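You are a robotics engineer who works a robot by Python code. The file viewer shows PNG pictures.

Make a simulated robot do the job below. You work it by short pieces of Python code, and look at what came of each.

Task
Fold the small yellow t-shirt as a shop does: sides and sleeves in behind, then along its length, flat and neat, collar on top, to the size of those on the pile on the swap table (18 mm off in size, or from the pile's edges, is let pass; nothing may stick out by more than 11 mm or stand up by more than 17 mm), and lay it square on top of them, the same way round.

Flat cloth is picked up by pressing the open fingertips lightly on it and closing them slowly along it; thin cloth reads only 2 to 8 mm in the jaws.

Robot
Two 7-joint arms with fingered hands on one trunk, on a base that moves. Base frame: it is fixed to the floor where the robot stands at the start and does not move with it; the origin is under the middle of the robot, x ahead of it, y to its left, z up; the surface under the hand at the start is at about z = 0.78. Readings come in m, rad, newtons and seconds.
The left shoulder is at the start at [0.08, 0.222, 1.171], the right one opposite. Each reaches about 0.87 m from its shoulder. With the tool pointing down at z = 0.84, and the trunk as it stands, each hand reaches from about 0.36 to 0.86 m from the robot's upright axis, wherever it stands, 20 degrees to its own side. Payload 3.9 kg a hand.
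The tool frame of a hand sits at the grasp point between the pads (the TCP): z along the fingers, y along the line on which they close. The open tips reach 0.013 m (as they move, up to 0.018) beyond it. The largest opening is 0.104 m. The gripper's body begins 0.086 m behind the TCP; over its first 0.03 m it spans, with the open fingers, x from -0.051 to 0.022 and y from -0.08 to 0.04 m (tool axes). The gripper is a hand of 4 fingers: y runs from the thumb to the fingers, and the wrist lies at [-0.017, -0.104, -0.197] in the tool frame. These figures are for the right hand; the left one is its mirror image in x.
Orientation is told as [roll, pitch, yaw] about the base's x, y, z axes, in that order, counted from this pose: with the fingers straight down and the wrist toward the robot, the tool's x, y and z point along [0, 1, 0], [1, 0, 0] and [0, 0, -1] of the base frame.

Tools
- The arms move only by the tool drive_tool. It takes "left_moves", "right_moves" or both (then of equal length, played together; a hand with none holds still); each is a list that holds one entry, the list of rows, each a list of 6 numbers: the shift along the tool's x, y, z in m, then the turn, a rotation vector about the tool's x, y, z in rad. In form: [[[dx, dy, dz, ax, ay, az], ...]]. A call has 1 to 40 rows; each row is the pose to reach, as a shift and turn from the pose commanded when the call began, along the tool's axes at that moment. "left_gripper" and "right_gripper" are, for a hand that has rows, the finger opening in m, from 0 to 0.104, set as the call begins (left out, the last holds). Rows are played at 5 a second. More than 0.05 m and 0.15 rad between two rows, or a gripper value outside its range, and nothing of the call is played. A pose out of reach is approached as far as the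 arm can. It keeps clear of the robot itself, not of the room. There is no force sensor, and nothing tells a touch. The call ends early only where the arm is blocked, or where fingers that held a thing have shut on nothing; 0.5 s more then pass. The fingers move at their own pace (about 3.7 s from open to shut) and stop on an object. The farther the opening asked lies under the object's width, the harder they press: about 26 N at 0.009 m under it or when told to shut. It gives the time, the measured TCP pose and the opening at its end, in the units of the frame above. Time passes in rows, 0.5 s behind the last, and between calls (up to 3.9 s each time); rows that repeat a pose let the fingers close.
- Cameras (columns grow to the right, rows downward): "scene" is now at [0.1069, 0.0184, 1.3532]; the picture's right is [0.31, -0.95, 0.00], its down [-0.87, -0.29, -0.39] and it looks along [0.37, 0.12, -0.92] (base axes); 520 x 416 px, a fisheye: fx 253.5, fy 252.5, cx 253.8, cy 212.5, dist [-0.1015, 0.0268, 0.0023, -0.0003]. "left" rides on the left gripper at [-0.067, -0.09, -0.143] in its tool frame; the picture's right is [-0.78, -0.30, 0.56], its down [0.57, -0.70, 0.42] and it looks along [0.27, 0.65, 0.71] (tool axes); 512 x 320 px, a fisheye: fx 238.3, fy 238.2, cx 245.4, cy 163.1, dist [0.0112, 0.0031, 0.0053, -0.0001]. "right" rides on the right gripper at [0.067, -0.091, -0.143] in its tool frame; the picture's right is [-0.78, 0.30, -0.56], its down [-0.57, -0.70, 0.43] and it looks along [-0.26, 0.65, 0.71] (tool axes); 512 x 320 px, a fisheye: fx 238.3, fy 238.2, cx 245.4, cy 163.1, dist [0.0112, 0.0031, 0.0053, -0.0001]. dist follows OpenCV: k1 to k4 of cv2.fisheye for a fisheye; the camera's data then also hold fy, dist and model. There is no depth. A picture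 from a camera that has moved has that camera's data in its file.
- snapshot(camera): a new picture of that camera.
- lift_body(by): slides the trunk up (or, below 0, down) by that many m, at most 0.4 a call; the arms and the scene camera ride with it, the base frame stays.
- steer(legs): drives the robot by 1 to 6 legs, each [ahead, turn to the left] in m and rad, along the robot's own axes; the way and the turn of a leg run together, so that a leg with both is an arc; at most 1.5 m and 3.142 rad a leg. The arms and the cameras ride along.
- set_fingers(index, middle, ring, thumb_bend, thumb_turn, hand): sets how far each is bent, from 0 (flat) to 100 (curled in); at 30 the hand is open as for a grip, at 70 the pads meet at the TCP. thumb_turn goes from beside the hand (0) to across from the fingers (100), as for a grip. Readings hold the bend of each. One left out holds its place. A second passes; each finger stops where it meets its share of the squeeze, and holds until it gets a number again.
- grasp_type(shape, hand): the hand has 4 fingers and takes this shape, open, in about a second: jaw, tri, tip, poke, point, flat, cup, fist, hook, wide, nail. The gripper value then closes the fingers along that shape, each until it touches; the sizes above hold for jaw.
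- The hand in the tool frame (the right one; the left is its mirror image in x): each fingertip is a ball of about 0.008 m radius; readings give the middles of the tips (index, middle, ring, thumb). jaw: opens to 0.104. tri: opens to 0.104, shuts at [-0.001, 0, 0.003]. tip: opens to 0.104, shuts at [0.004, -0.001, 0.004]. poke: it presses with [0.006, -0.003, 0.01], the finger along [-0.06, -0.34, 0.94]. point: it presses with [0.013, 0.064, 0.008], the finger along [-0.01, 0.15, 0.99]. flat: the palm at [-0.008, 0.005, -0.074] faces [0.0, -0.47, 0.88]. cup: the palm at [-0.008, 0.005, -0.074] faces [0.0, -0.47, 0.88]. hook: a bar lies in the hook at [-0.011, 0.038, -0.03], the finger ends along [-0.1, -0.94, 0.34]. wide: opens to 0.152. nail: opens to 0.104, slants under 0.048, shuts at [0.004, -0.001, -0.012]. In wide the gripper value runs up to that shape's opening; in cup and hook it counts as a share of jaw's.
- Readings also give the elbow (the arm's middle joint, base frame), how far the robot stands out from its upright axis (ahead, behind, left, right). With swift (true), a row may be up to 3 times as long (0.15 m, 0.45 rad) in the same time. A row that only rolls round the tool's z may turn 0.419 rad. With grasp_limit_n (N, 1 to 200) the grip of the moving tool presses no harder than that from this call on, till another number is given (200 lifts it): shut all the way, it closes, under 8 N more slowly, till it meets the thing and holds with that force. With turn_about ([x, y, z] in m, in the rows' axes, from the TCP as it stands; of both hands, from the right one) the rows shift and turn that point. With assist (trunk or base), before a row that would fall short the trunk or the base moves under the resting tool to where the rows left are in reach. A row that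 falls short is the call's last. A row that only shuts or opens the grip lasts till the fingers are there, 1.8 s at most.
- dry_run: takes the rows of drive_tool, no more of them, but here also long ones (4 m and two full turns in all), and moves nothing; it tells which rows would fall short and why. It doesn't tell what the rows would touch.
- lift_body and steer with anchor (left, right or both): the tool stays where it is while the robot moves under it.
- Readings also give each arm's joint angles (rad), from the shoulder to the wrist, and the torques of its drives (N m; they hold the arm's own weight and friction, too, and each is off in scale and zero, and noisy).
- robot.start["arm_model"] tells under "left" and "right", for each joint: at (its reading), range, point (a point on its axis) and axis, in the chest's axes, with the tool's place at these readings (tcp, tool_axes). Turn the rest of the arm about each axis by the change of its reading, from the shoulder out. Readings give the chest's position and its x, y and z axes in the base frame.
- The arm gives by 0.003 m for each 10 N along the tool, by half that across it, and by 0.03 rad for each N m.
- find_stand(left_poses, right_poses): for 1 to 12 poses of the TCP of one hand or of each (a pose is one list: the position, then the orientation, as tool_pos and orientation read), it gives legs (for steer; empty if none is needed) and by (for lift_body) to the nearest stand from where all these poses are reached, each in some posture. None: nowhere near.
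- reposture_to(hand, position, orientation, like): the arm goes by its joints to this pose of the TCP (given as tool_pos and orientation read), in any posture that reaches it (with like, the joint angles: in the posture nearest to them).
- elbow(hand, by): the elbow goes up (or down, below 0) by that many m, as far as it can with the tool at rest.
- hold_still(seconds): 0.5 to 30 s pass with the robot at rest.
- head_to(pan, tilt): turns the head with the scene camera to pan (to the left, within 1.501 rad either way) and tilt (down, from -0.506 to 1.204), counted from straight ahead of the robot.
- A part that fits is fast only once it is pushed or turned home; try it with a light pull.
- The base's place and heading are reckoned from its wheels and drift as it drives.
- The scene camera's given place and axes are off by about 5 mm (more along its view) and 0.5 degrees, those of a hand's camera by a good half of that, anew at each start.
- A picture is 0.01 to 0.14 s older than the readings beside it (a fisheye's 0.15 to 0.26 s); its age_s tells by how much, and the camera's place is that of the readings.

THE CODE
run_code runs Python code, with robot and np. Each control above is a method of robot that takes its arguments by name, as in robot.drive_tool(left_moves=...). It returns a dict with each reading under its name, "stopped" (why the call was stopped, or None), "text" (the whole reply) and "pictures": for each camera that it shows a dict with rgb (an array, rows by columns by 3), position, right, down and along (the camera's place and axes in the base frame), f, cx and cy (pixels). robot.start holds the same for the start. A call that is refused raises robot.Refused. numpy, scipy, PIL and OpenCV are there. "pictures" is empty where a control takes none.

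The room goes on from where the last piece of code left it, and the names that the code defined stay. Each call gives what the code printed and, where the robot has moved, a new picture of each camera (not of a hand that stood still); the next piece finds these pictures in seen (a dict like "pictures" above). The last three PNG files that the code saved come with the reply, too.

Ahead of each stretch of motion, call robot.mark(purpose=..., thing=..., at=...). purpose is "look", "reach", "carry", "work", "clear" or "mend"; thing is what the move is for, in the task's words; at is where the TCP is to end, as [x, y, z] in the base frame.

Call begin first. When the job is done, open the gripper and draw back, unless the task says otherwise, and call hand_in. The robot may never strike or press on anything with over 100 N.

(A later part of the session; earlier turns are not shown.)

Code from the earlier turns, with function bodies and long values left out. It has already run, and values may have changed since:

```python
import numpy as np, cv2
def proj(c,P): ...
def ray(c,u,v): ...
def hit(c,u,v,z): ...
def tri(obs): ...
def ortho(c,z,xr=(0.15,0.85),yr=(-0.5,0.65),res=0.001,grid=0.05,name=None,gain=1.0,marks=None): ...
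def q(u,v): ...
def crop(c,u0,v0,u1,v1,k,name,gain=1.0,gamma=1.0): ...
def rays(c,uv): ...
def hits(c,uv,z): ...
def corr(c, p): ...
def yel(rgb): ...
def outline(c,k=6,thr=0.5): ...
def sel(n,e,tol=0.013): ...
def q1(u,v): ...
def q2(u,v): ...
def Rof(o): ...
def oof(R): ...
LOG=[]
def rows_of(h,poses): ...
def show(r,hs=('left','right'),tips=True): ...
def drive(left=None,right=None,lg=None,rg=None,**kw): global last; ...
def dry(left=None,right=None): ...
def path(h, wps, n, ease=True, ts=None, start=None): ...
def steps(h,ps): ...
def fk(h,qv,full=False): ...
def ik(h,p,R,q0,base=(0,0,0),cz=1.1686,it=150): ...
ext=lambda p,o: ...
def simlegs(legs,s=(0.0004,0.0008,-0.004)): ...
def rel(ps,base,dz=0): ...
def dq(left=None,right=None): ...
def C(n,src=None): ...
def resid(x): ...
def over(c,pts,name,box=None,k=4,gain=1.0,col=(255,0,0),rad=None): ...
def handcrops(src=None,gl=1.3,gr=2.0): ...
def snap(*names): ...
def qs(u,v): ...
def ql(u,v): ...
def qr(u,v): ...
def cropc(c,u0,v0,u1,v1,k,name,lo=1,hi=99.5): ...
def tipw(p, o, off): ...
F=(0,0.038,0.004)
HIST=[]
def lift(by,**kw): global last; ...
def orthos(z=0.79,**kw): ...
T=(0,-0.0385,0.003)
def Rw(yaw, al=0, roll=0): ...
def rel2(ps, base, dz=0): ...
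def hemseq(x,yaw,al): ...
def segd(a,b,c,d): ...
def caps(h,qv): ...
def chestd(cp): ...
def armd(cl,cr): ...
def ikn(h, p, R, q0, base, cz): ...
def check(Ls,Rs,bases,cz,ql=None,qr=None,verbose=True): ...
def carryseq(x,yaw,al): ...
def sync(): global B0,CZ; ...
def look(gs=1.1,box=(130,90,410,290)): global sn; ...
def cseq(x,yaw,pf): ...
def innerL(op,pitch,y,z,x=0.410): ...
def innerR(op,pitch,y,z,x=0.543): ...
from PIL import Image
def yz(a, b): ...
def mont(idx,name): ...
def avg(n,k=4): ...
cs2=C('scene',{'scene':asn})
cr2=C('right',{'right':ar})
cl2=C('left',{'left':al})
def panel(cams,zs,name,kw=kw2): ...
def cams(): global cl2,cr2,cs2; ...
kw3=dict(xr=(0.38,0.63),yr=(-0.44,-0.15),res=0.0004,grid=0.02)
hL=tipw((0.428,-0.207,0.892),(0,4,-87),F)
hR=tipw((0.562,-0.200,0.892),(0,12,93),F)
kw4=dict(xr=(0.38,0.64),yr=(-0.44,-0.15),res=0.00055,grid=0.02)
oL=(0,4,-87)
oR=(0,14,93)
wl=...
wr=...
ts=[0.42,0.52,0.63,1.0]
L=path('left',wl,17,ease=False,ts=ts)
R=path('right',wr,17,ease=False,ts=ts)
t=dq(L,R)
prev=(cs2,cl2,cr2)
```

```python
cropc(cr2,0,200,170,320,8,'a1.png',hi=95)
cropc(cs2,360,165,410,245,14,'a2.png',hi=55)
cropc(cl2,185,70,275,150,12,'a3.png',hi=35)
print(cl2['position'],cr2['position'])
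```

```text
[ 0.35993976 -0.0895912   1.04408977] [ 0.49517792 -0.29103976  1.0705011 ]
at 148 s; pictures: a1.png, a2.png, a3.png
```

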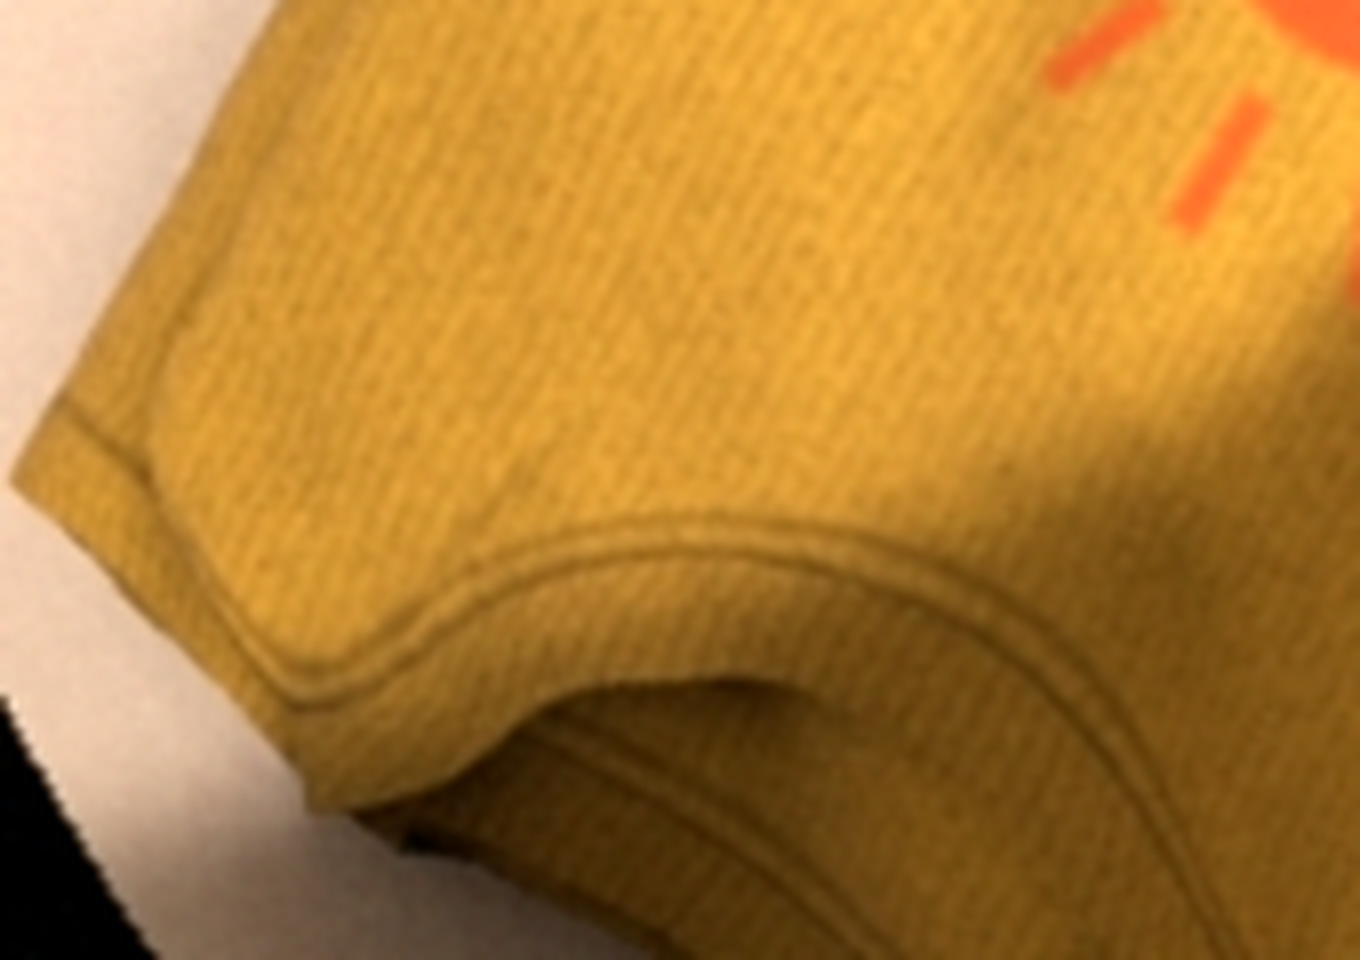

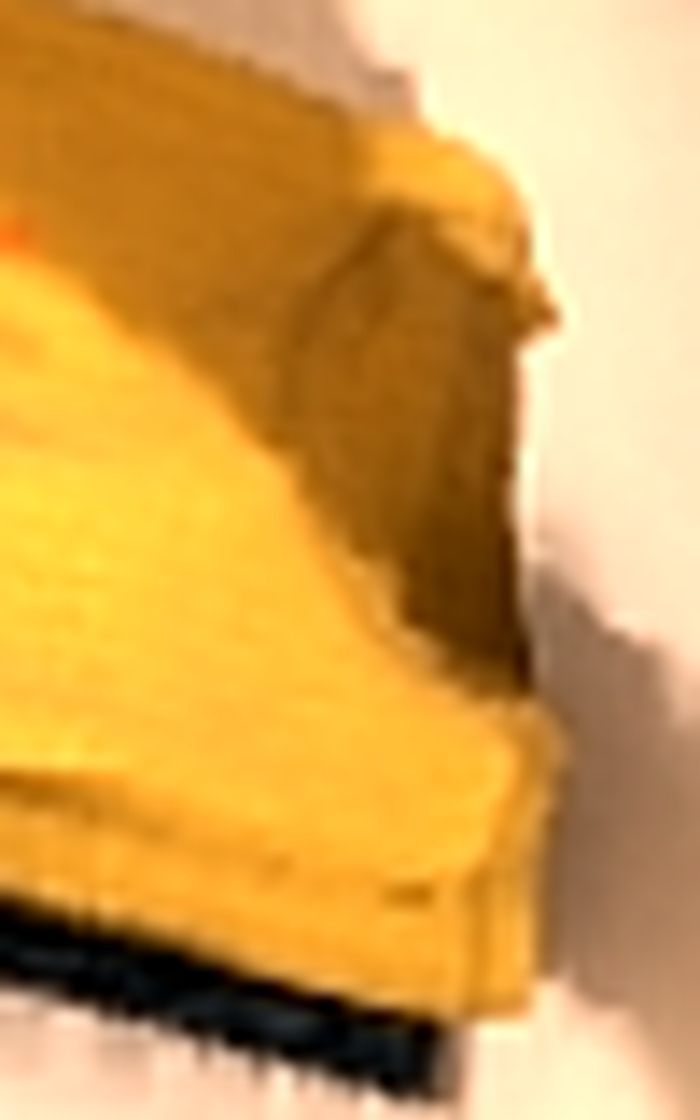

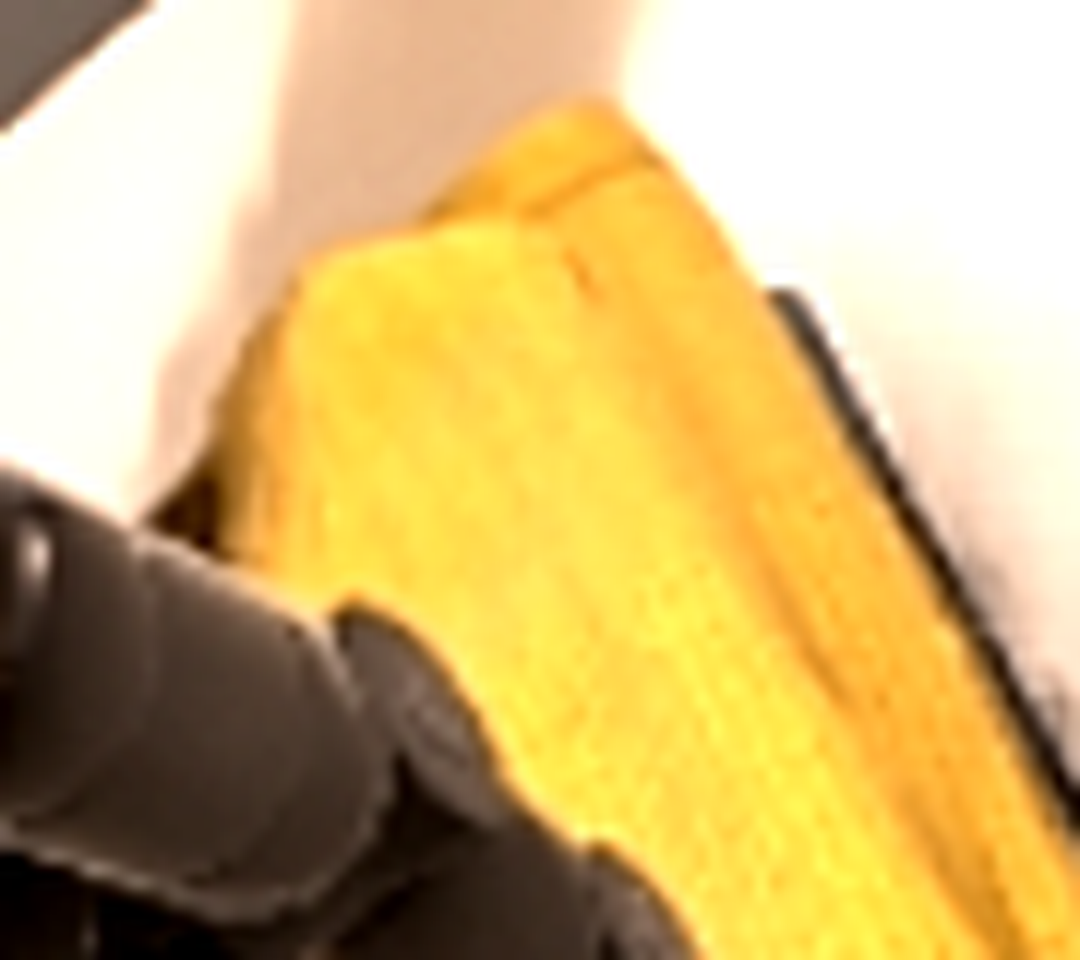

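```python
def P(c,u,v,u0,v0,k): return (c,u0+u/k-0.5,v0+v/k-0.5)
r_=lambda u,v:P(cr2,u,v,0,200,8); s_=lambda u,v:P(cs2,u,v,360,165,14); l_=lambda u,v:P(cl2,u,v,185,70,12)
for nm,obs in dict(seam=[r_(305,690),l_(310,265)],seam_s=[r_(305,690),s_(525,735)],hem=[r_(12,480),l_(600,100)],hem_s=[r_(12,480),s_(525,1010)],stitch=[r_(62,400),l_(660,160)],sh=[r_(150,480),l_(520,220)],tip_s=[r_(312,810),s_(550,710)]).items():
    p,e=tri(obs); print(nm,p.round(4),e)
```

```text
seam [ 0.4515 -0.3945  0.8451] [array([-6.4, -0.7]), array([-1.2,  3.7])]
seam_s [ 0.4571 -0.3923  0.8501] [array([-2.4,  2.7]), array([-1.2, -0.2])]
hem [ 0.4079 -0.4034  0.8326] [array([-3. , -0.3]), array([-0.4,  1.9])]
hem_s [ 0.41   -0.4048  0.8326] [array([-2.1,  2.2]), array([-1.1, -0.1])]
stitch [ 0.4061 -0.3931  0.8263] [array([-2.9, -0.4]), array([-0.4,  1.9])]
sh [ 0.4239 -0.3891  0.8354] [array([-2.9, -0.3]), array([-0.5,  1.8])]
tip_s [ 0.4649 -0.4013  0.85  ] [array([-0.5,  0.8]), array([-0.3, -0. ])]
at 148 s; pictures: none, as the robot has not moved
```

```python
L=path('left',[((0.41,-0.11,0.945),(0,2,-85)),((0.36,0.02,0.98),(0,0,-75))],13)
R=path('right',[((0.585,-0.33,0.93),(0,2,93)),((0.595,-0.435,0.925),(0,-12,93))],13)
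print(steps('left',L),steps('right',R)); t=dq(L,R); print(t)
if 'every row is in reach' in t:
    robot.mark(purpose='reach',thing='collar of the yellow t-shirt',at=[0.595,-0.435,0.925])
    r=drive(L,R); show(r,tips=False); print(r['left_elbow'] if 'left_elbow' in r else [k for k in r if 'elbow' in k])
    cams()
    cropc(cr2,40,30,290,260,6,'a1.png',hi=55)
    panel([(cs2,1.0),(cr2,1.8)],[0.833,0.848],'p2.png',kw3)
```

```text
(np.float64(0.0223), 0.027) (np.float64(0.0214), 0.048)
left hand would fall short: row 10, 11, 12, 13 (row 10: joint 3, 4 at its end (1 is at the shoulder); short by 0.004 m and 0.0 rad; another posture of the arm reaches the last pose; with assist the robot looks for a place from which the rows are in reach)
at 148 s; pictures: scene
```

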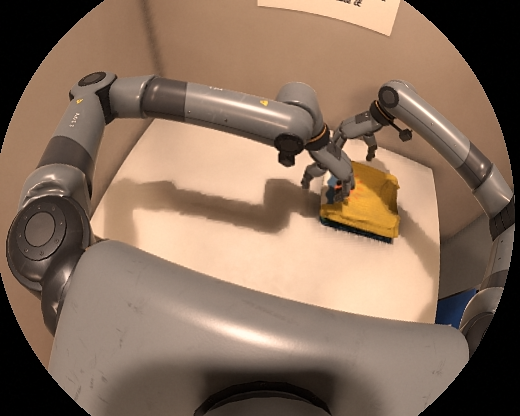

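```python
L=path('left',[((0.43,-0.12,0.94),(0,2,-86)),((0.43,-0.02,0.965),(0,0,-84))],13)
R=path('right',[((0.585,-0.33,0.93),(0,2,93)),((0.595,-0.435,0.925),(0,-12,93))],13)
print(steps('left',L),steps('right',R)); t=dq(L,R); print(t)
if 'every row is in reach' in t:
    robot.mark(purpose='reach',thing='collar of the yellow t-shirt',at=[0.595,-0.435,0.925])
    r=drive(L,R); show(r,tips=False); print([(k,r[k]) for k in r if 'elbow' in k])
    cams()
    cropc(cr2,40,30,290,260,6,'a1.png',hi=55)
    panel([(cs2,1.0),(cr2,1.8)],[0.833,0.848],'p2.png',kw3)
```

```text
(np.float64(0.0167), 0.009) (np.float64(0.0214), 0.048)
every row is in reach
t 151.5 stopped None
left [ 0.4297 -0.0206  0.9641] [ -0.1   0.1 -84.2] err mm [-0.3 -0.6 -0.9] rot [ 0.002  0.002 -0.004] open 0.0596 bend [47.0, 47.0, 47.0, 47.0, 100.0]
right [ 0.5948 -0.4354  0.9246] [  0.3 -11.9  93. ] err mm [-0.2 -0.4 -0.4] rot [-0.002  0.005  0.001] open 0.0612 bend [47.0, 47.0, 47.0, 46.0, 100.0]
[('left_elbow', [0.2139, 0.352, 1.221]), ('right_elbow', [0.27, -0.5648, 1.1341])]
at 151 s; pictures: scene, right, left, a1.png, p2.png
```

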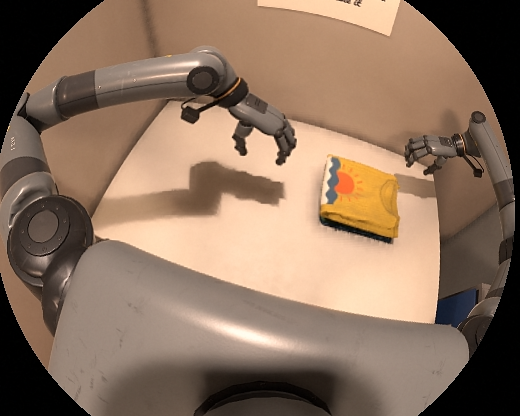

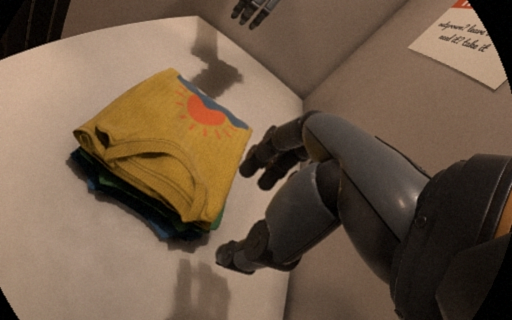

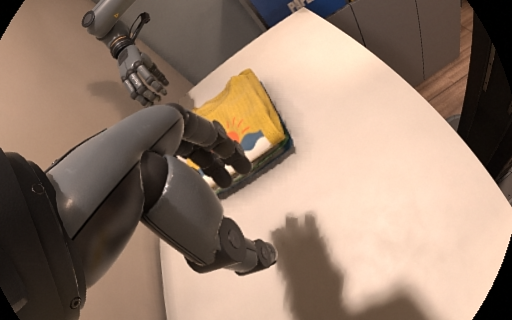

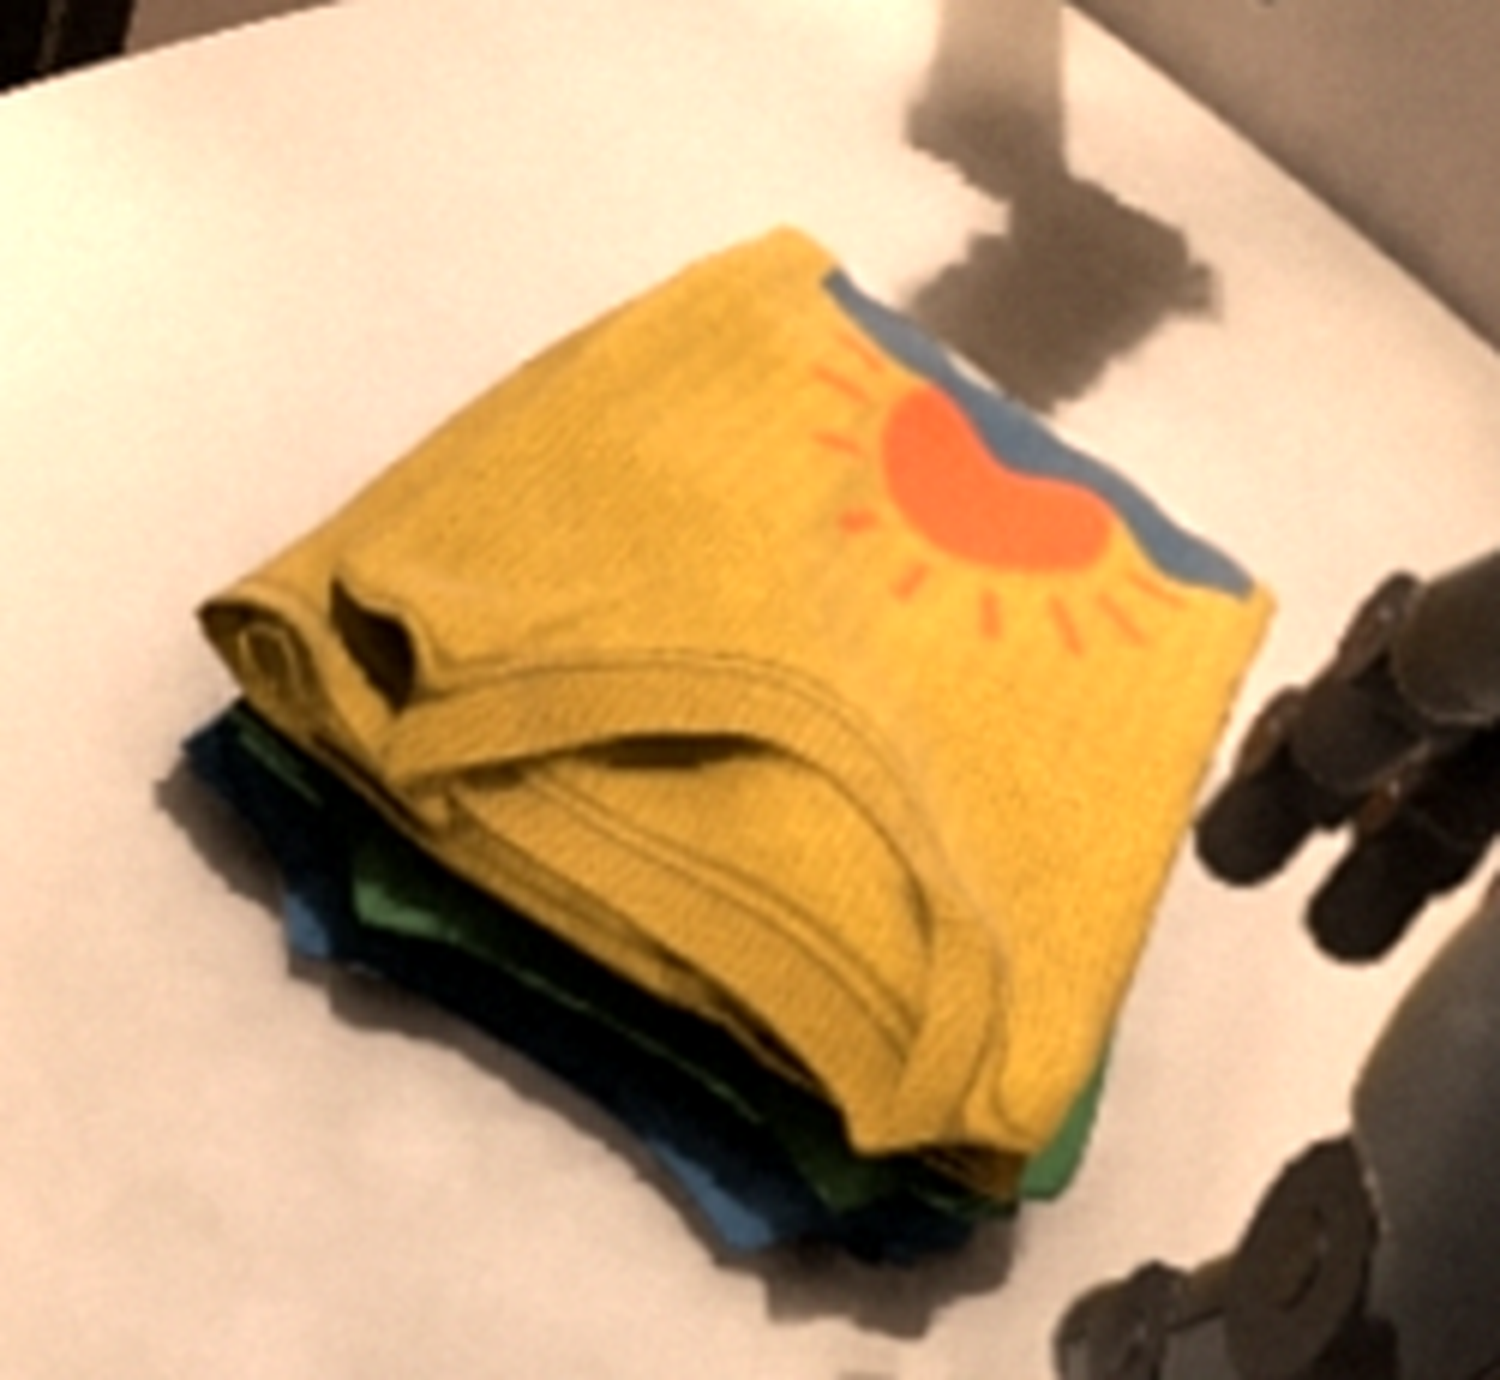

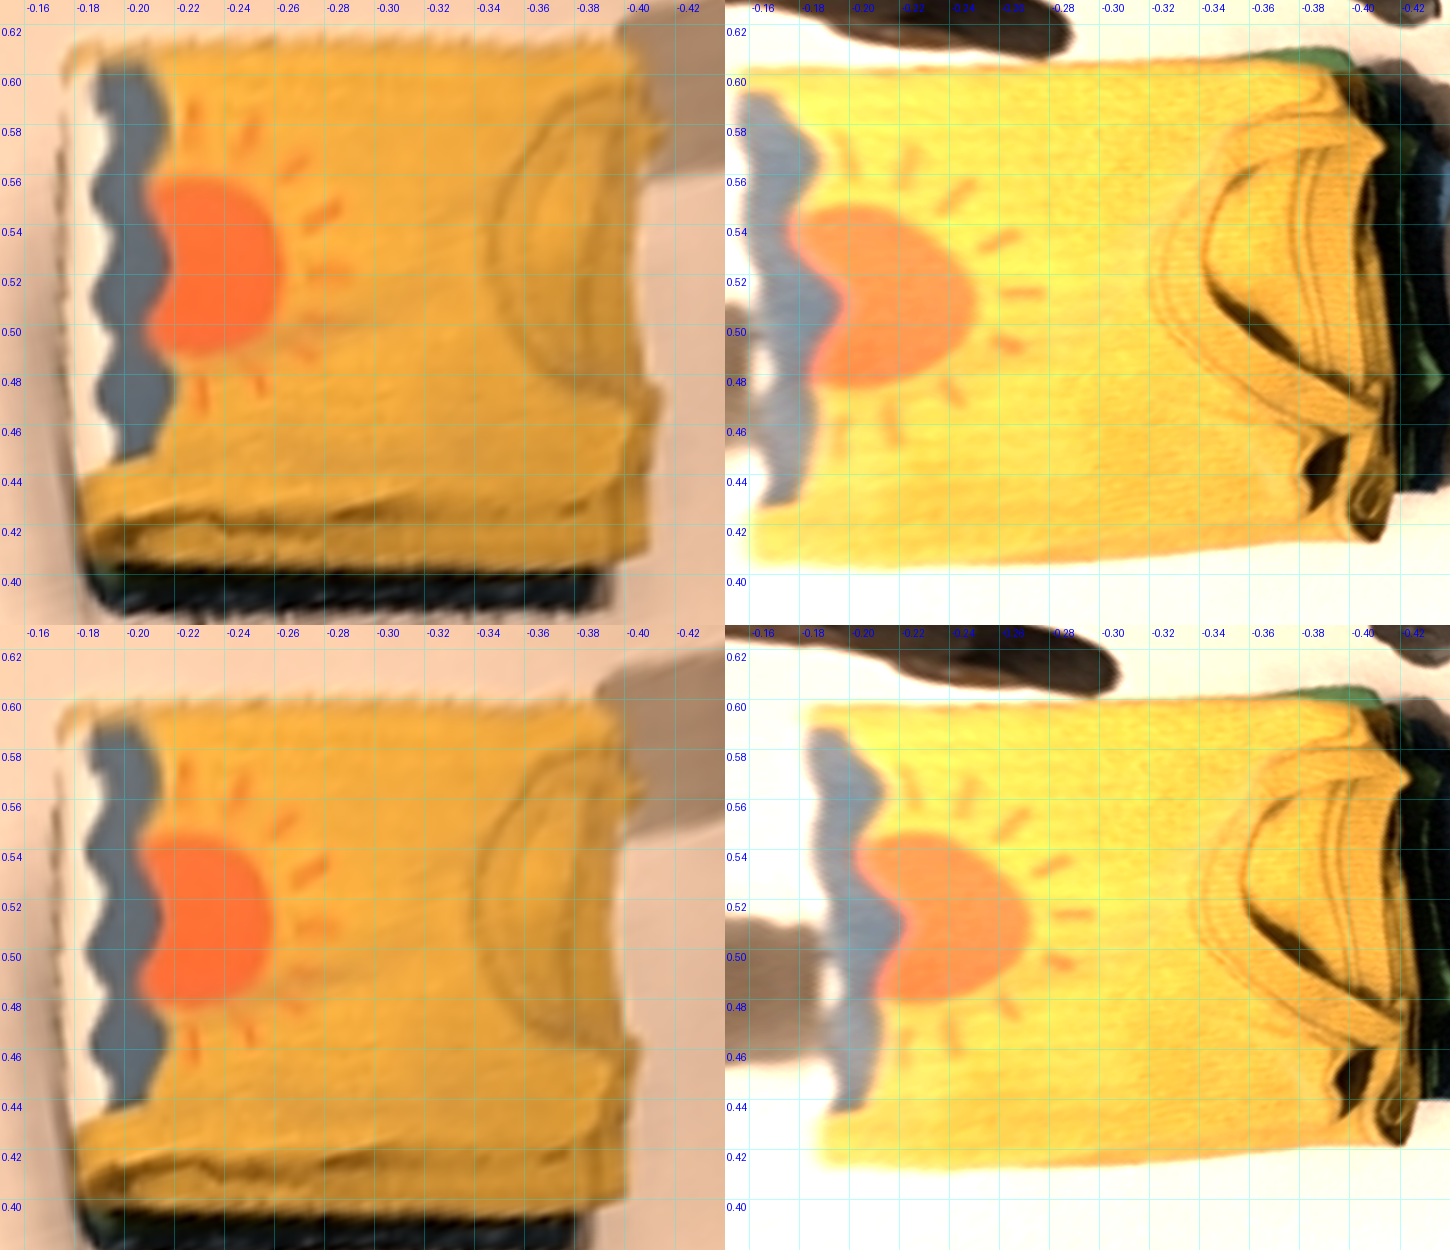

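```python
ra=C('right',LOG[-2]['pictures']); rb=cr2
print(ra['position'],rb['position'])
from scipy.ndimage import gaussian_filter as gf
xr=(0.39,0.62); yr=(-0.43,-0.16); res=0.001
zs=np.arange(0.82,0.872,0.001)
def feat(c,z):
    im=ortho(c,z,xr=xr,yr=yr,res=res).astype(float)
    g=np.log(im+10)
    f=np.stack([g[...,0]+g[...,1],2*(g[...,0]-g[...,1])],-1)
    return gf(f,(0.9,0.9,0))-gf(f,(3,3,0))
S=[]
for z in zs:
    a,b=feat(ra,z),feat(rb,z)
    S.append(gf((a*b).sum(-1),5)/np.sqrt(gf((a*a).sum(-1),5)*gf((b*b).sum(-1),5)+1e-12))
S=np.array(S); Z=zs[S.argmax(0)]; Q=S.max(0)
col=cv2.applyColorMap(((Z-0.82)/0.05*255).clip(0,255).astype(np.uint8),cv2.COLORMAP_TURBO)[...,::-1].copy()
base=ortho(rb,0.843,xr=xr,yr=yr,res=res,gain=1.6)
col[Q<0.65]=base[Q<0.65]//3
Image.fromarray(np.concatenate([col,base],1)).resize((col.shape[1]*6,col.shape[0]*3),Image.NEAREST).save('a1.png')
ys=np.arange(-0.18,-0.42,-0.015)
print('      ',' '.join(f'{y*1e3:5.0f}' for y in ys))
for x in np.arange(0.605,0.40,-0.015):
    i=int((xr[1]-x)/res)
    print(f'{x:.3f} ',' '.join((f'{Z[i,int((yr[1]-y)/res)]*1e3:5.0f}' if Q[i,int((yr[1]-y)/res)]>0.6 else '    .') for y in ys))
a=np.concatenate([ortho(ra,0.845,xr=xr,yr=yr,res=0.0004,gain=1.6),ortho(rb,0.845,xr=xr,yr=yr,res=0.0004,gain=1.6)],1); Image.fromarray(a).save('a2.png')
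```

```text
[ 0.53331758 -0.55833568  1.04657225] [ 0.53331758 -0.55833568  1.04657225]
        -180  -195  -210  -225  -240  -255  -270  -285  -300  -315  -330  -345  -360  -375  -390  -405
0.605    824   823   832   831   872   837   846   832   842   853   863   872   827   840   855   852
0.590    837   847   855   863   861   861   870   870   872   872   869   872   872   872   832   872
0.575    829   837   846   855   864   872   862   872   831   841   820   820   835   820   820   838
0.560    847   856   863   871   862   871   863   872   869   872   820   823   837   850   821   841
0.545    822   836   840   849   858   868   872   864   872   872   820   830   846   829   822   843
0.530    829   838   847   855   864   872   842   853   863   872   821   836   850   865   822   840
0.515    846   855   862   871   863   823   835   844   855   866   820   832   847   863   872   835
0.500    828   837   846   866   872   871   839   850   861   871   820   832   844   857   869   869
0.485    840   849   857   865   872   855   865   872   872   872   820   820   827   837   835   850
0.470    824   833   842   850   858   869   867   872   869   862   820   820   831   820   827   845
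0.455    861   867   859   866   872   872   864   863   872   872   820   820   820   826   847   866
0.440    841   848   855   862   869   872   854   851   861   872   872   872   820   831   847   858
0.425    837   843   854   862   869   866   872   871   861   867   867   861   866   824   833   846
0.410    836   844   850   848   843   832   836   844   844   834   839   837   835   820   820   830
at 151 s; pictures: a1.png, a2.png
```

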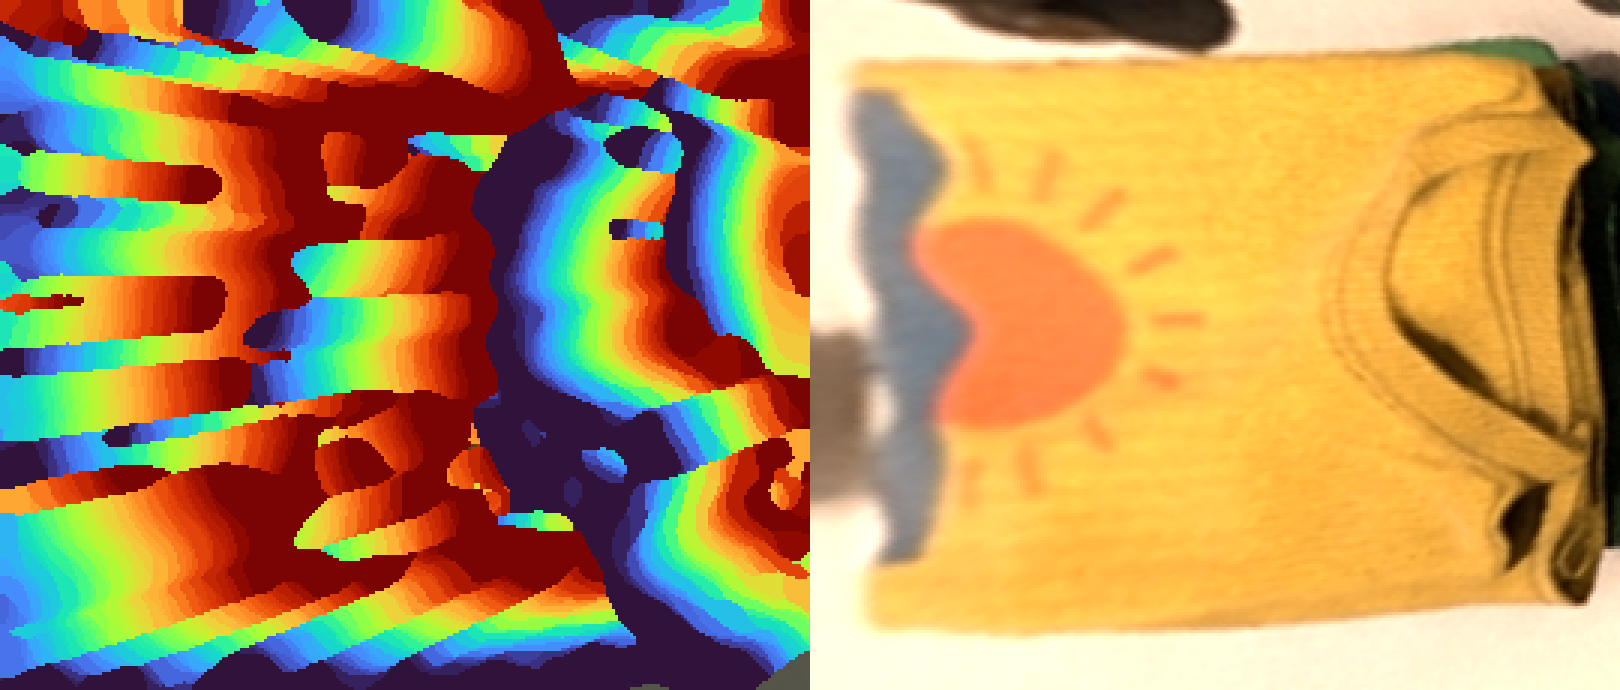

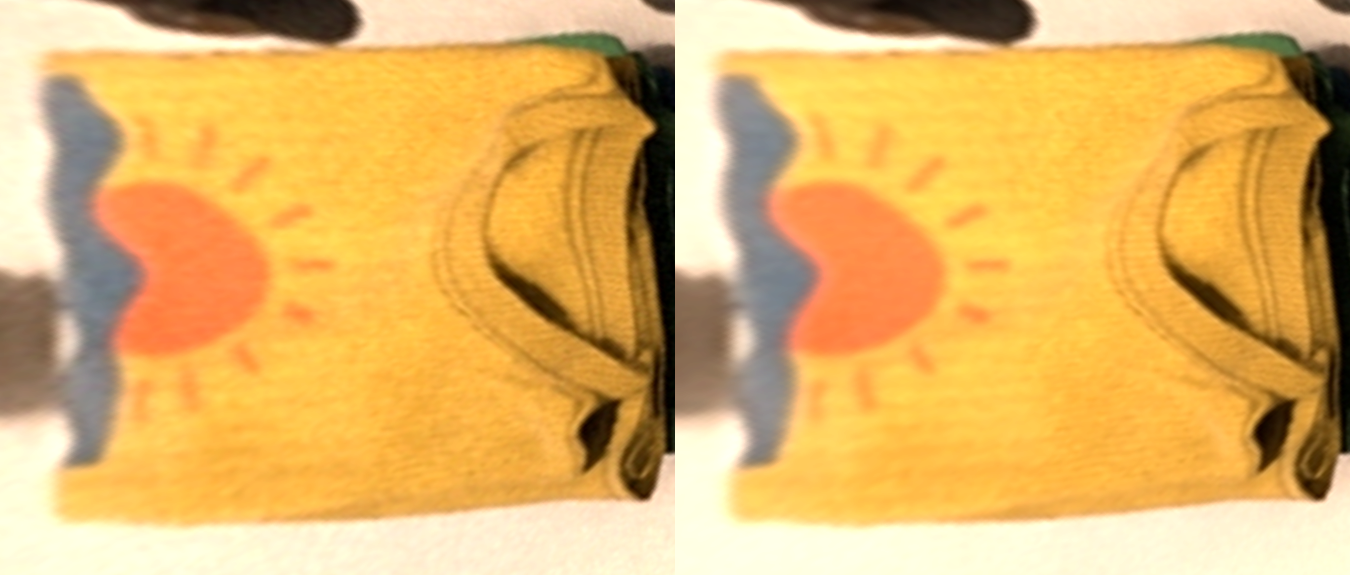

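```python
for i in range(-6,0):
    p=LOG[i]['pictures']; print(i,LOG[i].get('clock'),{k:np.round(v['position'],3).tolist() for k,v in p.items()})
print(prev[2]['position'])
import os,glob
print(glob.glob('*.png')[:60])
```

```text
-6 129.0 {}
-5 132.2 {}
-4 137.1 {}
-3 144.6 {}
-2 148.4 {}
-1 151.5 {}
[ 0.49907962 -0.3006996   1.06325816]
['a1.png', 'p1.png', 'left0.png', 'o_p2.png', 'a3.png', 'm2.png', 'a2.png', 'v_left.png', 'p2.png', 'c2.png', 'v_scene.png', 'm1.png', 'right0.png', 'scene0.png', 'hands.png', 'v_right.png', 'o_p.png', 'o_s.png', 'c1.png', 'o_r.png', 'c3.png', 'm3.png', 'o_l.png']
at 151 s; pictures: none, as the robot has not moved
```

```python
def sweep(ra,rb,xr,yr,zs,name,thr=0.7,s1=0.9,s2=3,w=5):
    res=0.001
    def feat(c,z):
        im=ortho(c,z,xr=xr,yr=yr,res=res).astype(float)
        g=np.log(im+10)
        f=np.stack([0.5*(g[...,0]+g[...,1]),2*(g[...,0]-g[...,1]),(g[...,0]-g[...,2])],-1)
        return gf(f,(s1,s1,0))-gf(f,(s2,s2,0))
    S=[];E=[]
    for z in zs:
        a,b=feat(ra,z),feat(rb,z)
        ea,eb=gf((a*a).sum(-1),w),gf((b*b).sum(-1),w)
        S.append(gf((a*b).sum(-1),w)/np.sqrt(ea*eb+1e-12)); E.append(np.minimum(ea,eb))
    S=np.array(S); Z=zs[S.argmax(0)]; Q=S.max(0)
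    ys=np.arange(yr[1]-0.01,yr[0]+0.005,-0.0125)
    print('      ',' '.join(f'{y*1e3:4.0f}' for y in ys))
    for x in np.arange(xr[1]-0.01,xr[0]+0.005,-0.0125):
        i=int((xr[1]-x)/res)
        print(f'{x:.3f} ',' '.join((f'{Z[i,int((yr[1]-y)/res)]*1e3:4.0f}' if Q[i,int((yr[1]-y)/res)]>thr else '   .') for y in ys))
    return Z,Q
print('green'); _=sweep(C('right',HIST[23]),C('right',HIST[24]),(0.42,0.60),(-0.29,-0.17),np.arange(0.80,0.845,0.001),None,thr=0.7,s1=1.5,s2=5)
print('yellow (before press vs now)'); _=sweep(prev[2],cr2,(0.40,0.62),(-0.42,-0.17),np.arange(0.82,0.865,0.001),None,thr=0.65,s1=1.0,s2=4)
print('yellow (scene vs right now)')
cs3=dict(cs2); cs3['position']=cs2['position']-np.array([0.006,0,0])
_=sweep(cs3,cr2,(0.40,0.62),(-0.42,-0.17),np.arange(0.82,0.865,0.001),None,thr=0.65,s1=2,s2=6,w=6)
```

```text
green
       -180 -193 -205 -218 -230 -243 -255 -268 -280
0.590     .    .    .    .    .    .    .    .    .
0.578     .    .    .    .    .    .    .    .    .
0.565   821  823    .    .    .    .    .    .    .
0.553   824    .    .    .    .    .    .    .    .
0.540   823  815  816    .    .    .    .    .    .
0.528     .  814  812    .    .    .    .    .    .
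0.515     .  814  811  812    .    .    .    .    .
0.503   814  816  812  812    .    .    .    .    .
0.490     .  814  813  813    .    .    .    .    .
0.478     .  815  815  813  813  811    .    .    .
0.465     .  818  813  815  813  811  810    .    .
0.453     .    .  813  816  814  812  813    .    .
0.440     .  819  820  817  815  812  813    .    .
0.428     .    .  818    .    .    .    .    .    .
yellow (before press vs now)
       -180 -193 -205 -218 -230 -243 -255 -268 -280 -293 -305 -318 -330 -343 -355 -368 -380 -393 -405
0.610     .    .    .  840    .    .    .    .    .  824  832  826    .    .    .    .    .    .    .
0.598     .  847  848  846    .    .    .    .    .  826  833  833    .    .    .    .    .    .    .
0.585     .  850  853  850  851    .    .    .    .    .    .    .    .    .    .    .    .    .    .
0.573     .    .  852  849  848    .    .    .    .    .    .    .    .    .    .    .    .    .    .
0.560     .    .  850  848  847  848  847    .    .    .    .    .    .    .    .    .    .    .    .
0.548     .    .  850  847  845  846  848  848    .    .    .    .    .    .    .    .    .    .    .
0.535   848    .  851  847  846  847  846  846  847  844    .    .    .    .    .    .    .    .    .
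0.523   849  848  850  847    .  845  844  842  845    .    .    .    .    .    .    .    .    .    .
0.510     .    .  847  845    .    .  841  840  839  840    .    .    .    .    .    .    .    .    .
0.498     .    .  846  843    .  845  842  840  840    .    .    .    .    .    .  837    .    .    .
0.485   843  844  845  842    .  848  846  840  842    .    .    .    .    .    .    .    .    .    .
0.473     .    .  848    .    .  851  849  849    .    .    .    .    .    .    .    .  832  835    .
0.460     .    .  849  849    .  852  850    .    .    .    .    .    .    .    .    .    .    .    .
0.448     .    .  846    .    .    .    .    .    .    .    .    .    .    .    .    .    .    .    .
0.435     .    .    .    .    .    .    .    .    .    .    .    .    .    .    .    .    .    .    .
0.423     .    .    .    .    .    .    .    .    .    .  843  834  838  841  836    .    .    .    .
0.410     .    .    .    .  833  831  832  831  830  830  826  824  821  820  820  821    .    .    .
yellow (scene vs right now)
       -180 -193 -205 -218 -230 -243 -255 -268 -280 -293 -305 -318 -330 -343 -355 -368 -380 -393 -405
0.610   840  841    .    .    .    .    .    .    .    .  837  838  836  834  832    .    .    .    .
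0.598     .    .    .  842  841  842    .    .    .    .  837  836  834  832  830  830    .    .    .
0.585     .    .    .    .    .  841  842  841    .  837  838  838  837  836    .    .    .    .    .
0.573   849  849  849  849  848    .    .    .    .    .    .    .    .    .    .    .    .    .    .
0.560   849  849  849  848  848  848  848    .    .    .    .    .    .    .    .    .    .    .    .
0.548   850  850  850    .  843    .    .    .    .    .    .    .    .  837  837    .    .    .    .
0.535   848  848  849  848  843  844  844    .    .    .    .    .    .  837    .    .    .    .    .
0.523   848  848  847  845  844  843  842    .    .    .    .    .  834    .    .    .    .    .    .
0.510     .  848  845  844  843  842  841  840    .    .    .    .    .    .    .    .    .    .    .
0.498     .  843  845  845  844  843  842    .    .    .    .    .    .    .    .    .    .    .    .
0.485   843  844  845  845  841    .    .    .    .    .    .    .    .    .  826  825  824    .    .
0.473     .    .  846    .    .  827    .    .    .    .    .    .    .    .    .  824  824    .    .
0.460     .    .  850    .  840  826    .    .    .    .    .    .    .    .    .    .    .    .    .
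0.448   846    .  850  851  851    .    .    .    .    .    .    .    .    .    .    .    .    .    .
0.435     .    .    .  850    .    .    .    .    .    .    .    .    .    .    .    .    .    .    .
0.423     .    .    .    .    .    .    .    .    .    .    .    .    .    .    .    .    .    .    .
0.410     .    .    .    .    .    .    .  836    .  841  841  840  839  837  837    .    .    .    .
at 151 s; pictures: none, as the robot has not moved
```

```python
zs=np.arange(0.825,0.87,0.001)
print('before: left vs right'); _=sweep(prev[1],prev[2],(0.42,0.62),(-0.27,-0.17),zs,None,thr=0.6,s1=1.5,s2=5)
print('now: left vs right'); _=sweep(cl2,cr2,(0.42,0.62),(-0.30,-0.17),zs,None,thr=0.6,s1=1.5,s2=5)
print('now: left vs scene'); _=sweep(cl2,cs3,(0.42,0.62),(-0.30,-0.17),zs,None,thr=0.6,s1=2,s2=6)
cropc(cl2,170,55,310,210,8,'a2.png',hi=45)
cropc(cs2,310,145,410,250,10,'a1.png',hi=70)
```

```text
before: left vs right
       -180 -193 -205 -218 -230 -243 -255
0.610     .  840  842    .    .    .    .
0.598     .  841  844  844    .    .    .
0.585     .    .    .    .    .    .    .
0.573     .  851  853    .    .    .    .
0.560     .    .    .    .    .    .    .
0.548     .    .    .    .    .    .    .
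0.535     .    .    .    .    .    .    .
0.523     .    .    .    .    .    .    .
0.510     .    .    .    .    .    .    .
0.498     .    .    .    .    .    .    .
0.485     .    .    .    .    .    .    .
0.473     .    .    .    .    .    .    .
0.460     .    .    .    .    .    .    .
0.448     .    .  866  866    .    .    .
0.435   847    .    .  867    .    .    .
now: left vs right
       -180 -193 -205 -218 -230 -243 -255 -268 -280 -293
0.610     .    .    .    .    .    .    .    .    .    .
0.598     .    .    .    .    .    .    .    .    .    .
0.585     .    .    .    .    .    .    .    .    .    .
0.573     .    .    .    .    .    .    .    .    .    .
0.560     .    .    .    .    .    .    .    .    .    .
0.548     .    .    .    .    .    .    .    .    .    .
0.535     .    .    .    .    .    .    .    .    .    .
0.523     .    .    .    .    .    .    .    .    .    .
0.510     .    .    .    .    .    .    .    .    .    .
0.498     .    .    .    .    .    .    .    .    .    .
0.485     .    .    .    .    .    .    .    .    .    .
0.473     .    .    .  829    .    .    .    .    .    .
0.460     .    .  849    .  842  842  857  857    .    .
0.448   845    .  849  849  850    .    .    .    .    .
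0.435     .    .    .  848    .    .    .    .    .    .
now: left vs scene
       -180 -193 -205 -218 -230 -243 -255 -268 -280 -293
0.610     .    .    .    .    .    .    .    .    .    .
0.598     .    .    .    .    .    .    .    .    .    .
0.585     .    .    .    .    .    .    .    .    .    .
0.573     .    .    .    .    .    .    .    .    .    .
0.560     .    .    .    .    .    .    .    .    .    .
0.548     .    .    .    .    .    .    .    .    .    .
0.535     .    .    .    .    .    .    .    .    .    .
0.523     .    .    .    .    .    .    .    .    .    .
0.510   840    .    .    .    .    .    .    .    .    .
0.498     .    .    .    .    .    .    .    .    .    .
0.485     .    .    .    .    .  843  841    .    .    .
0.473     .    .  866  853  847  845  843  844  847  846
0.460   826  842  846  847  847  847  847  848  848  848
0.448   843  843  846  847  848  848  849  851  847  845
0.435   847  846  846  845  846    .    .  848  846  845
at 151 s; pictures: a2.png, a1.png
```

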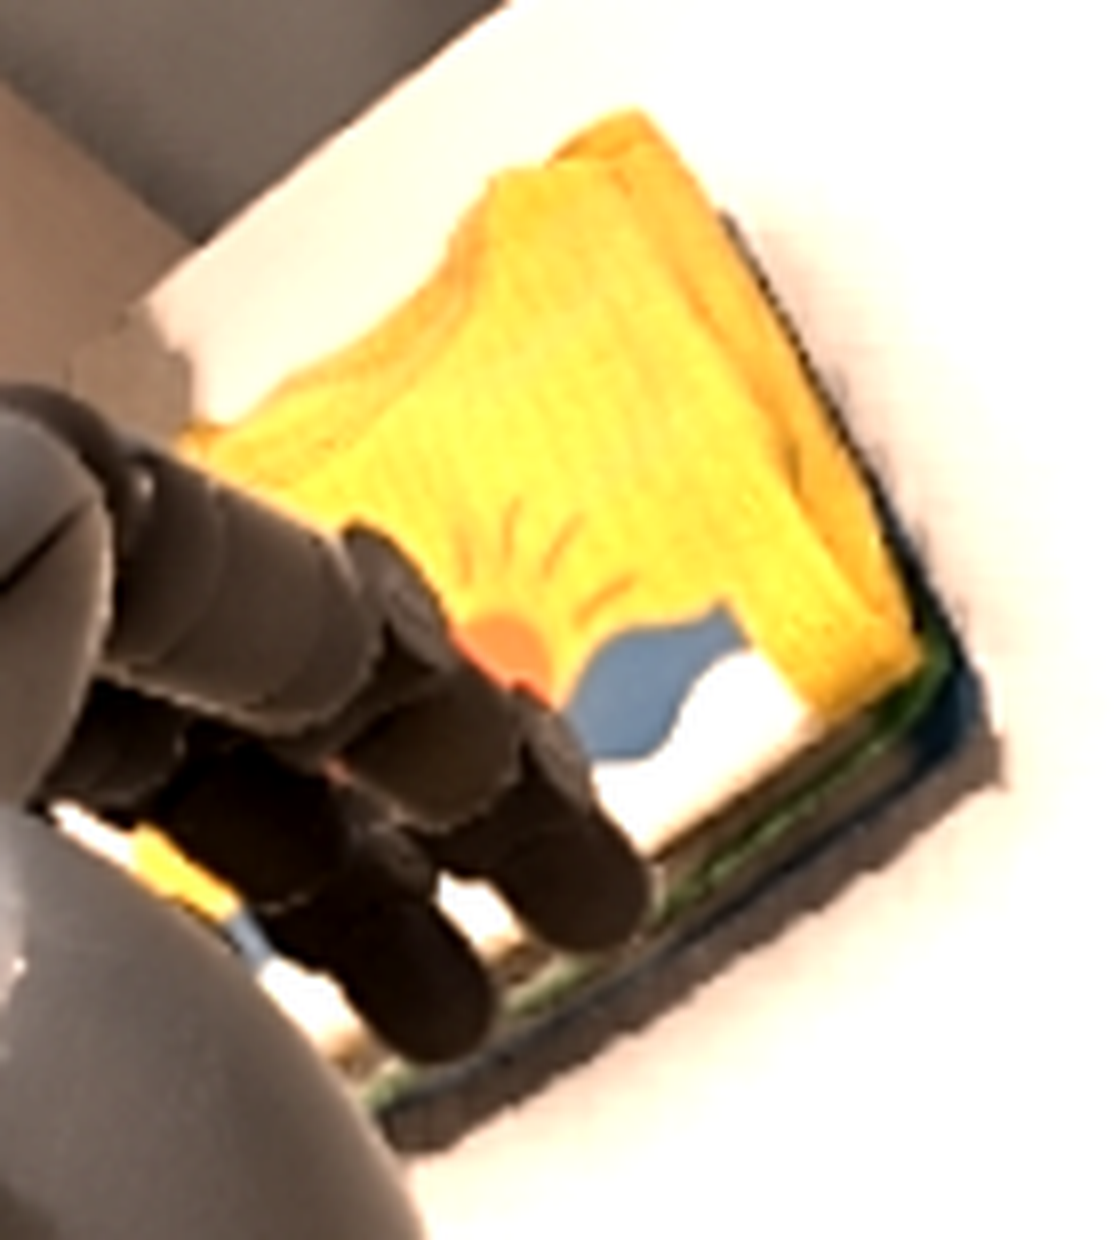

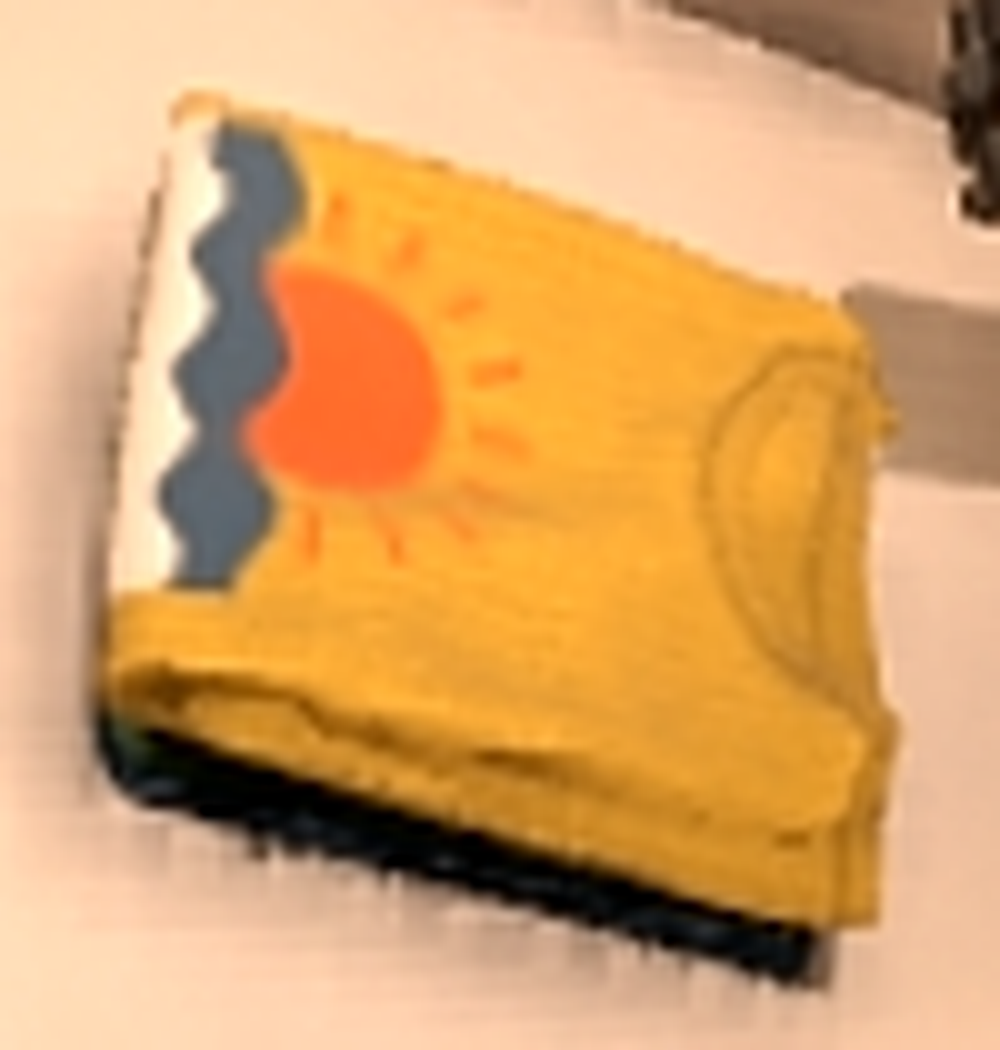

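```python
R=path('right',[((0.565,-0.455,0.975),(0,-6,90)),((0.515,-0.47,1.01),(0,0,86))],9)
print(steps('right',R)); t=dq(None,R); print(t)
if 'every row is in reach' in t:
    robot.mark(purpose='clear',thing='folded yellow t-shirt on the pile',at=[0.515,-0.47,1.01])
    r=drive(None,R); show(r,tips=False); print([(k,r[k]) for k in r if 'elbow' in k])
    cams()
    # pile outline (from before the shirt was laid on) drawn over the final view, both in the scene camera's frame
    kwf=dict(xr=(0.37,0.65),yr=(-0.45,-0.14),res=0.0004,grid=0.02)
    old=ortho(C('scene',HIST[22]),0.816,**kwf).astype(int)
    m=((old[...,1]>old[...,0]+5)|(old[...,0]>old[...,1]+90)).astype(np.uint8)
    m=cv2.morphologyEx(m,cv2.MORPH_OPEN,np.ones((5,5),np.uint8))
    cn=max(cv2.findContours(m,cv2.RETR_EXTERNAL,cv2.CHAIN_APPROX_SIMPLE)[0],key=cv2.contourArea); hull=cv2.convexHull(cn)
    ortho(cs2,0.834,name='f1.png',**kwf); I=np.array(Image.open('f1.png')); cv2.polylines(I,[hull],True,(0,0,255),1)
    ortho(C('scene',HIST[22]),0.816,name='f1.png',**kwf); J=np.array(Image.open('f1.png')); cv2.polylines(J,[hull],True,(0,0,255),1)
    Image.fromarray(np.concatenate([J,I],1)).save('f1.png')
    cropc(cr2,90,60,300,240,6,'f2.png',hi=55)
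```

```text
(np.float64(0.0179), 0.037)
every row is in reach
t 153.7 stopped None
left [ 0.4295 -0.0208  0.9642] [ -0.2   0.1 -84.2] err mm [-0.5 -0.8 -0.8] rot [ 0.002  0.003 -0.004] open 0.0596 bend [47.0, 47.0, 47.0, 47.0, 100.0]
right [ 0.5154 -0.4697  1.0095] [ 0.  -0.1 86. ] err mm [ 0.4  0.3 -0.5] rot [ 0.002 -0.     0.   ] open 0.0612 bend [47.0, 47.0, 47.0, 46.0, 100.0]
[('left_elbow', [0.215, 0.3521, 1.2212]), ('right_elbow', [0.176, -0.619, 1.212])]
at 154 s; pictures: scene, right, f1.png, f2.png
```

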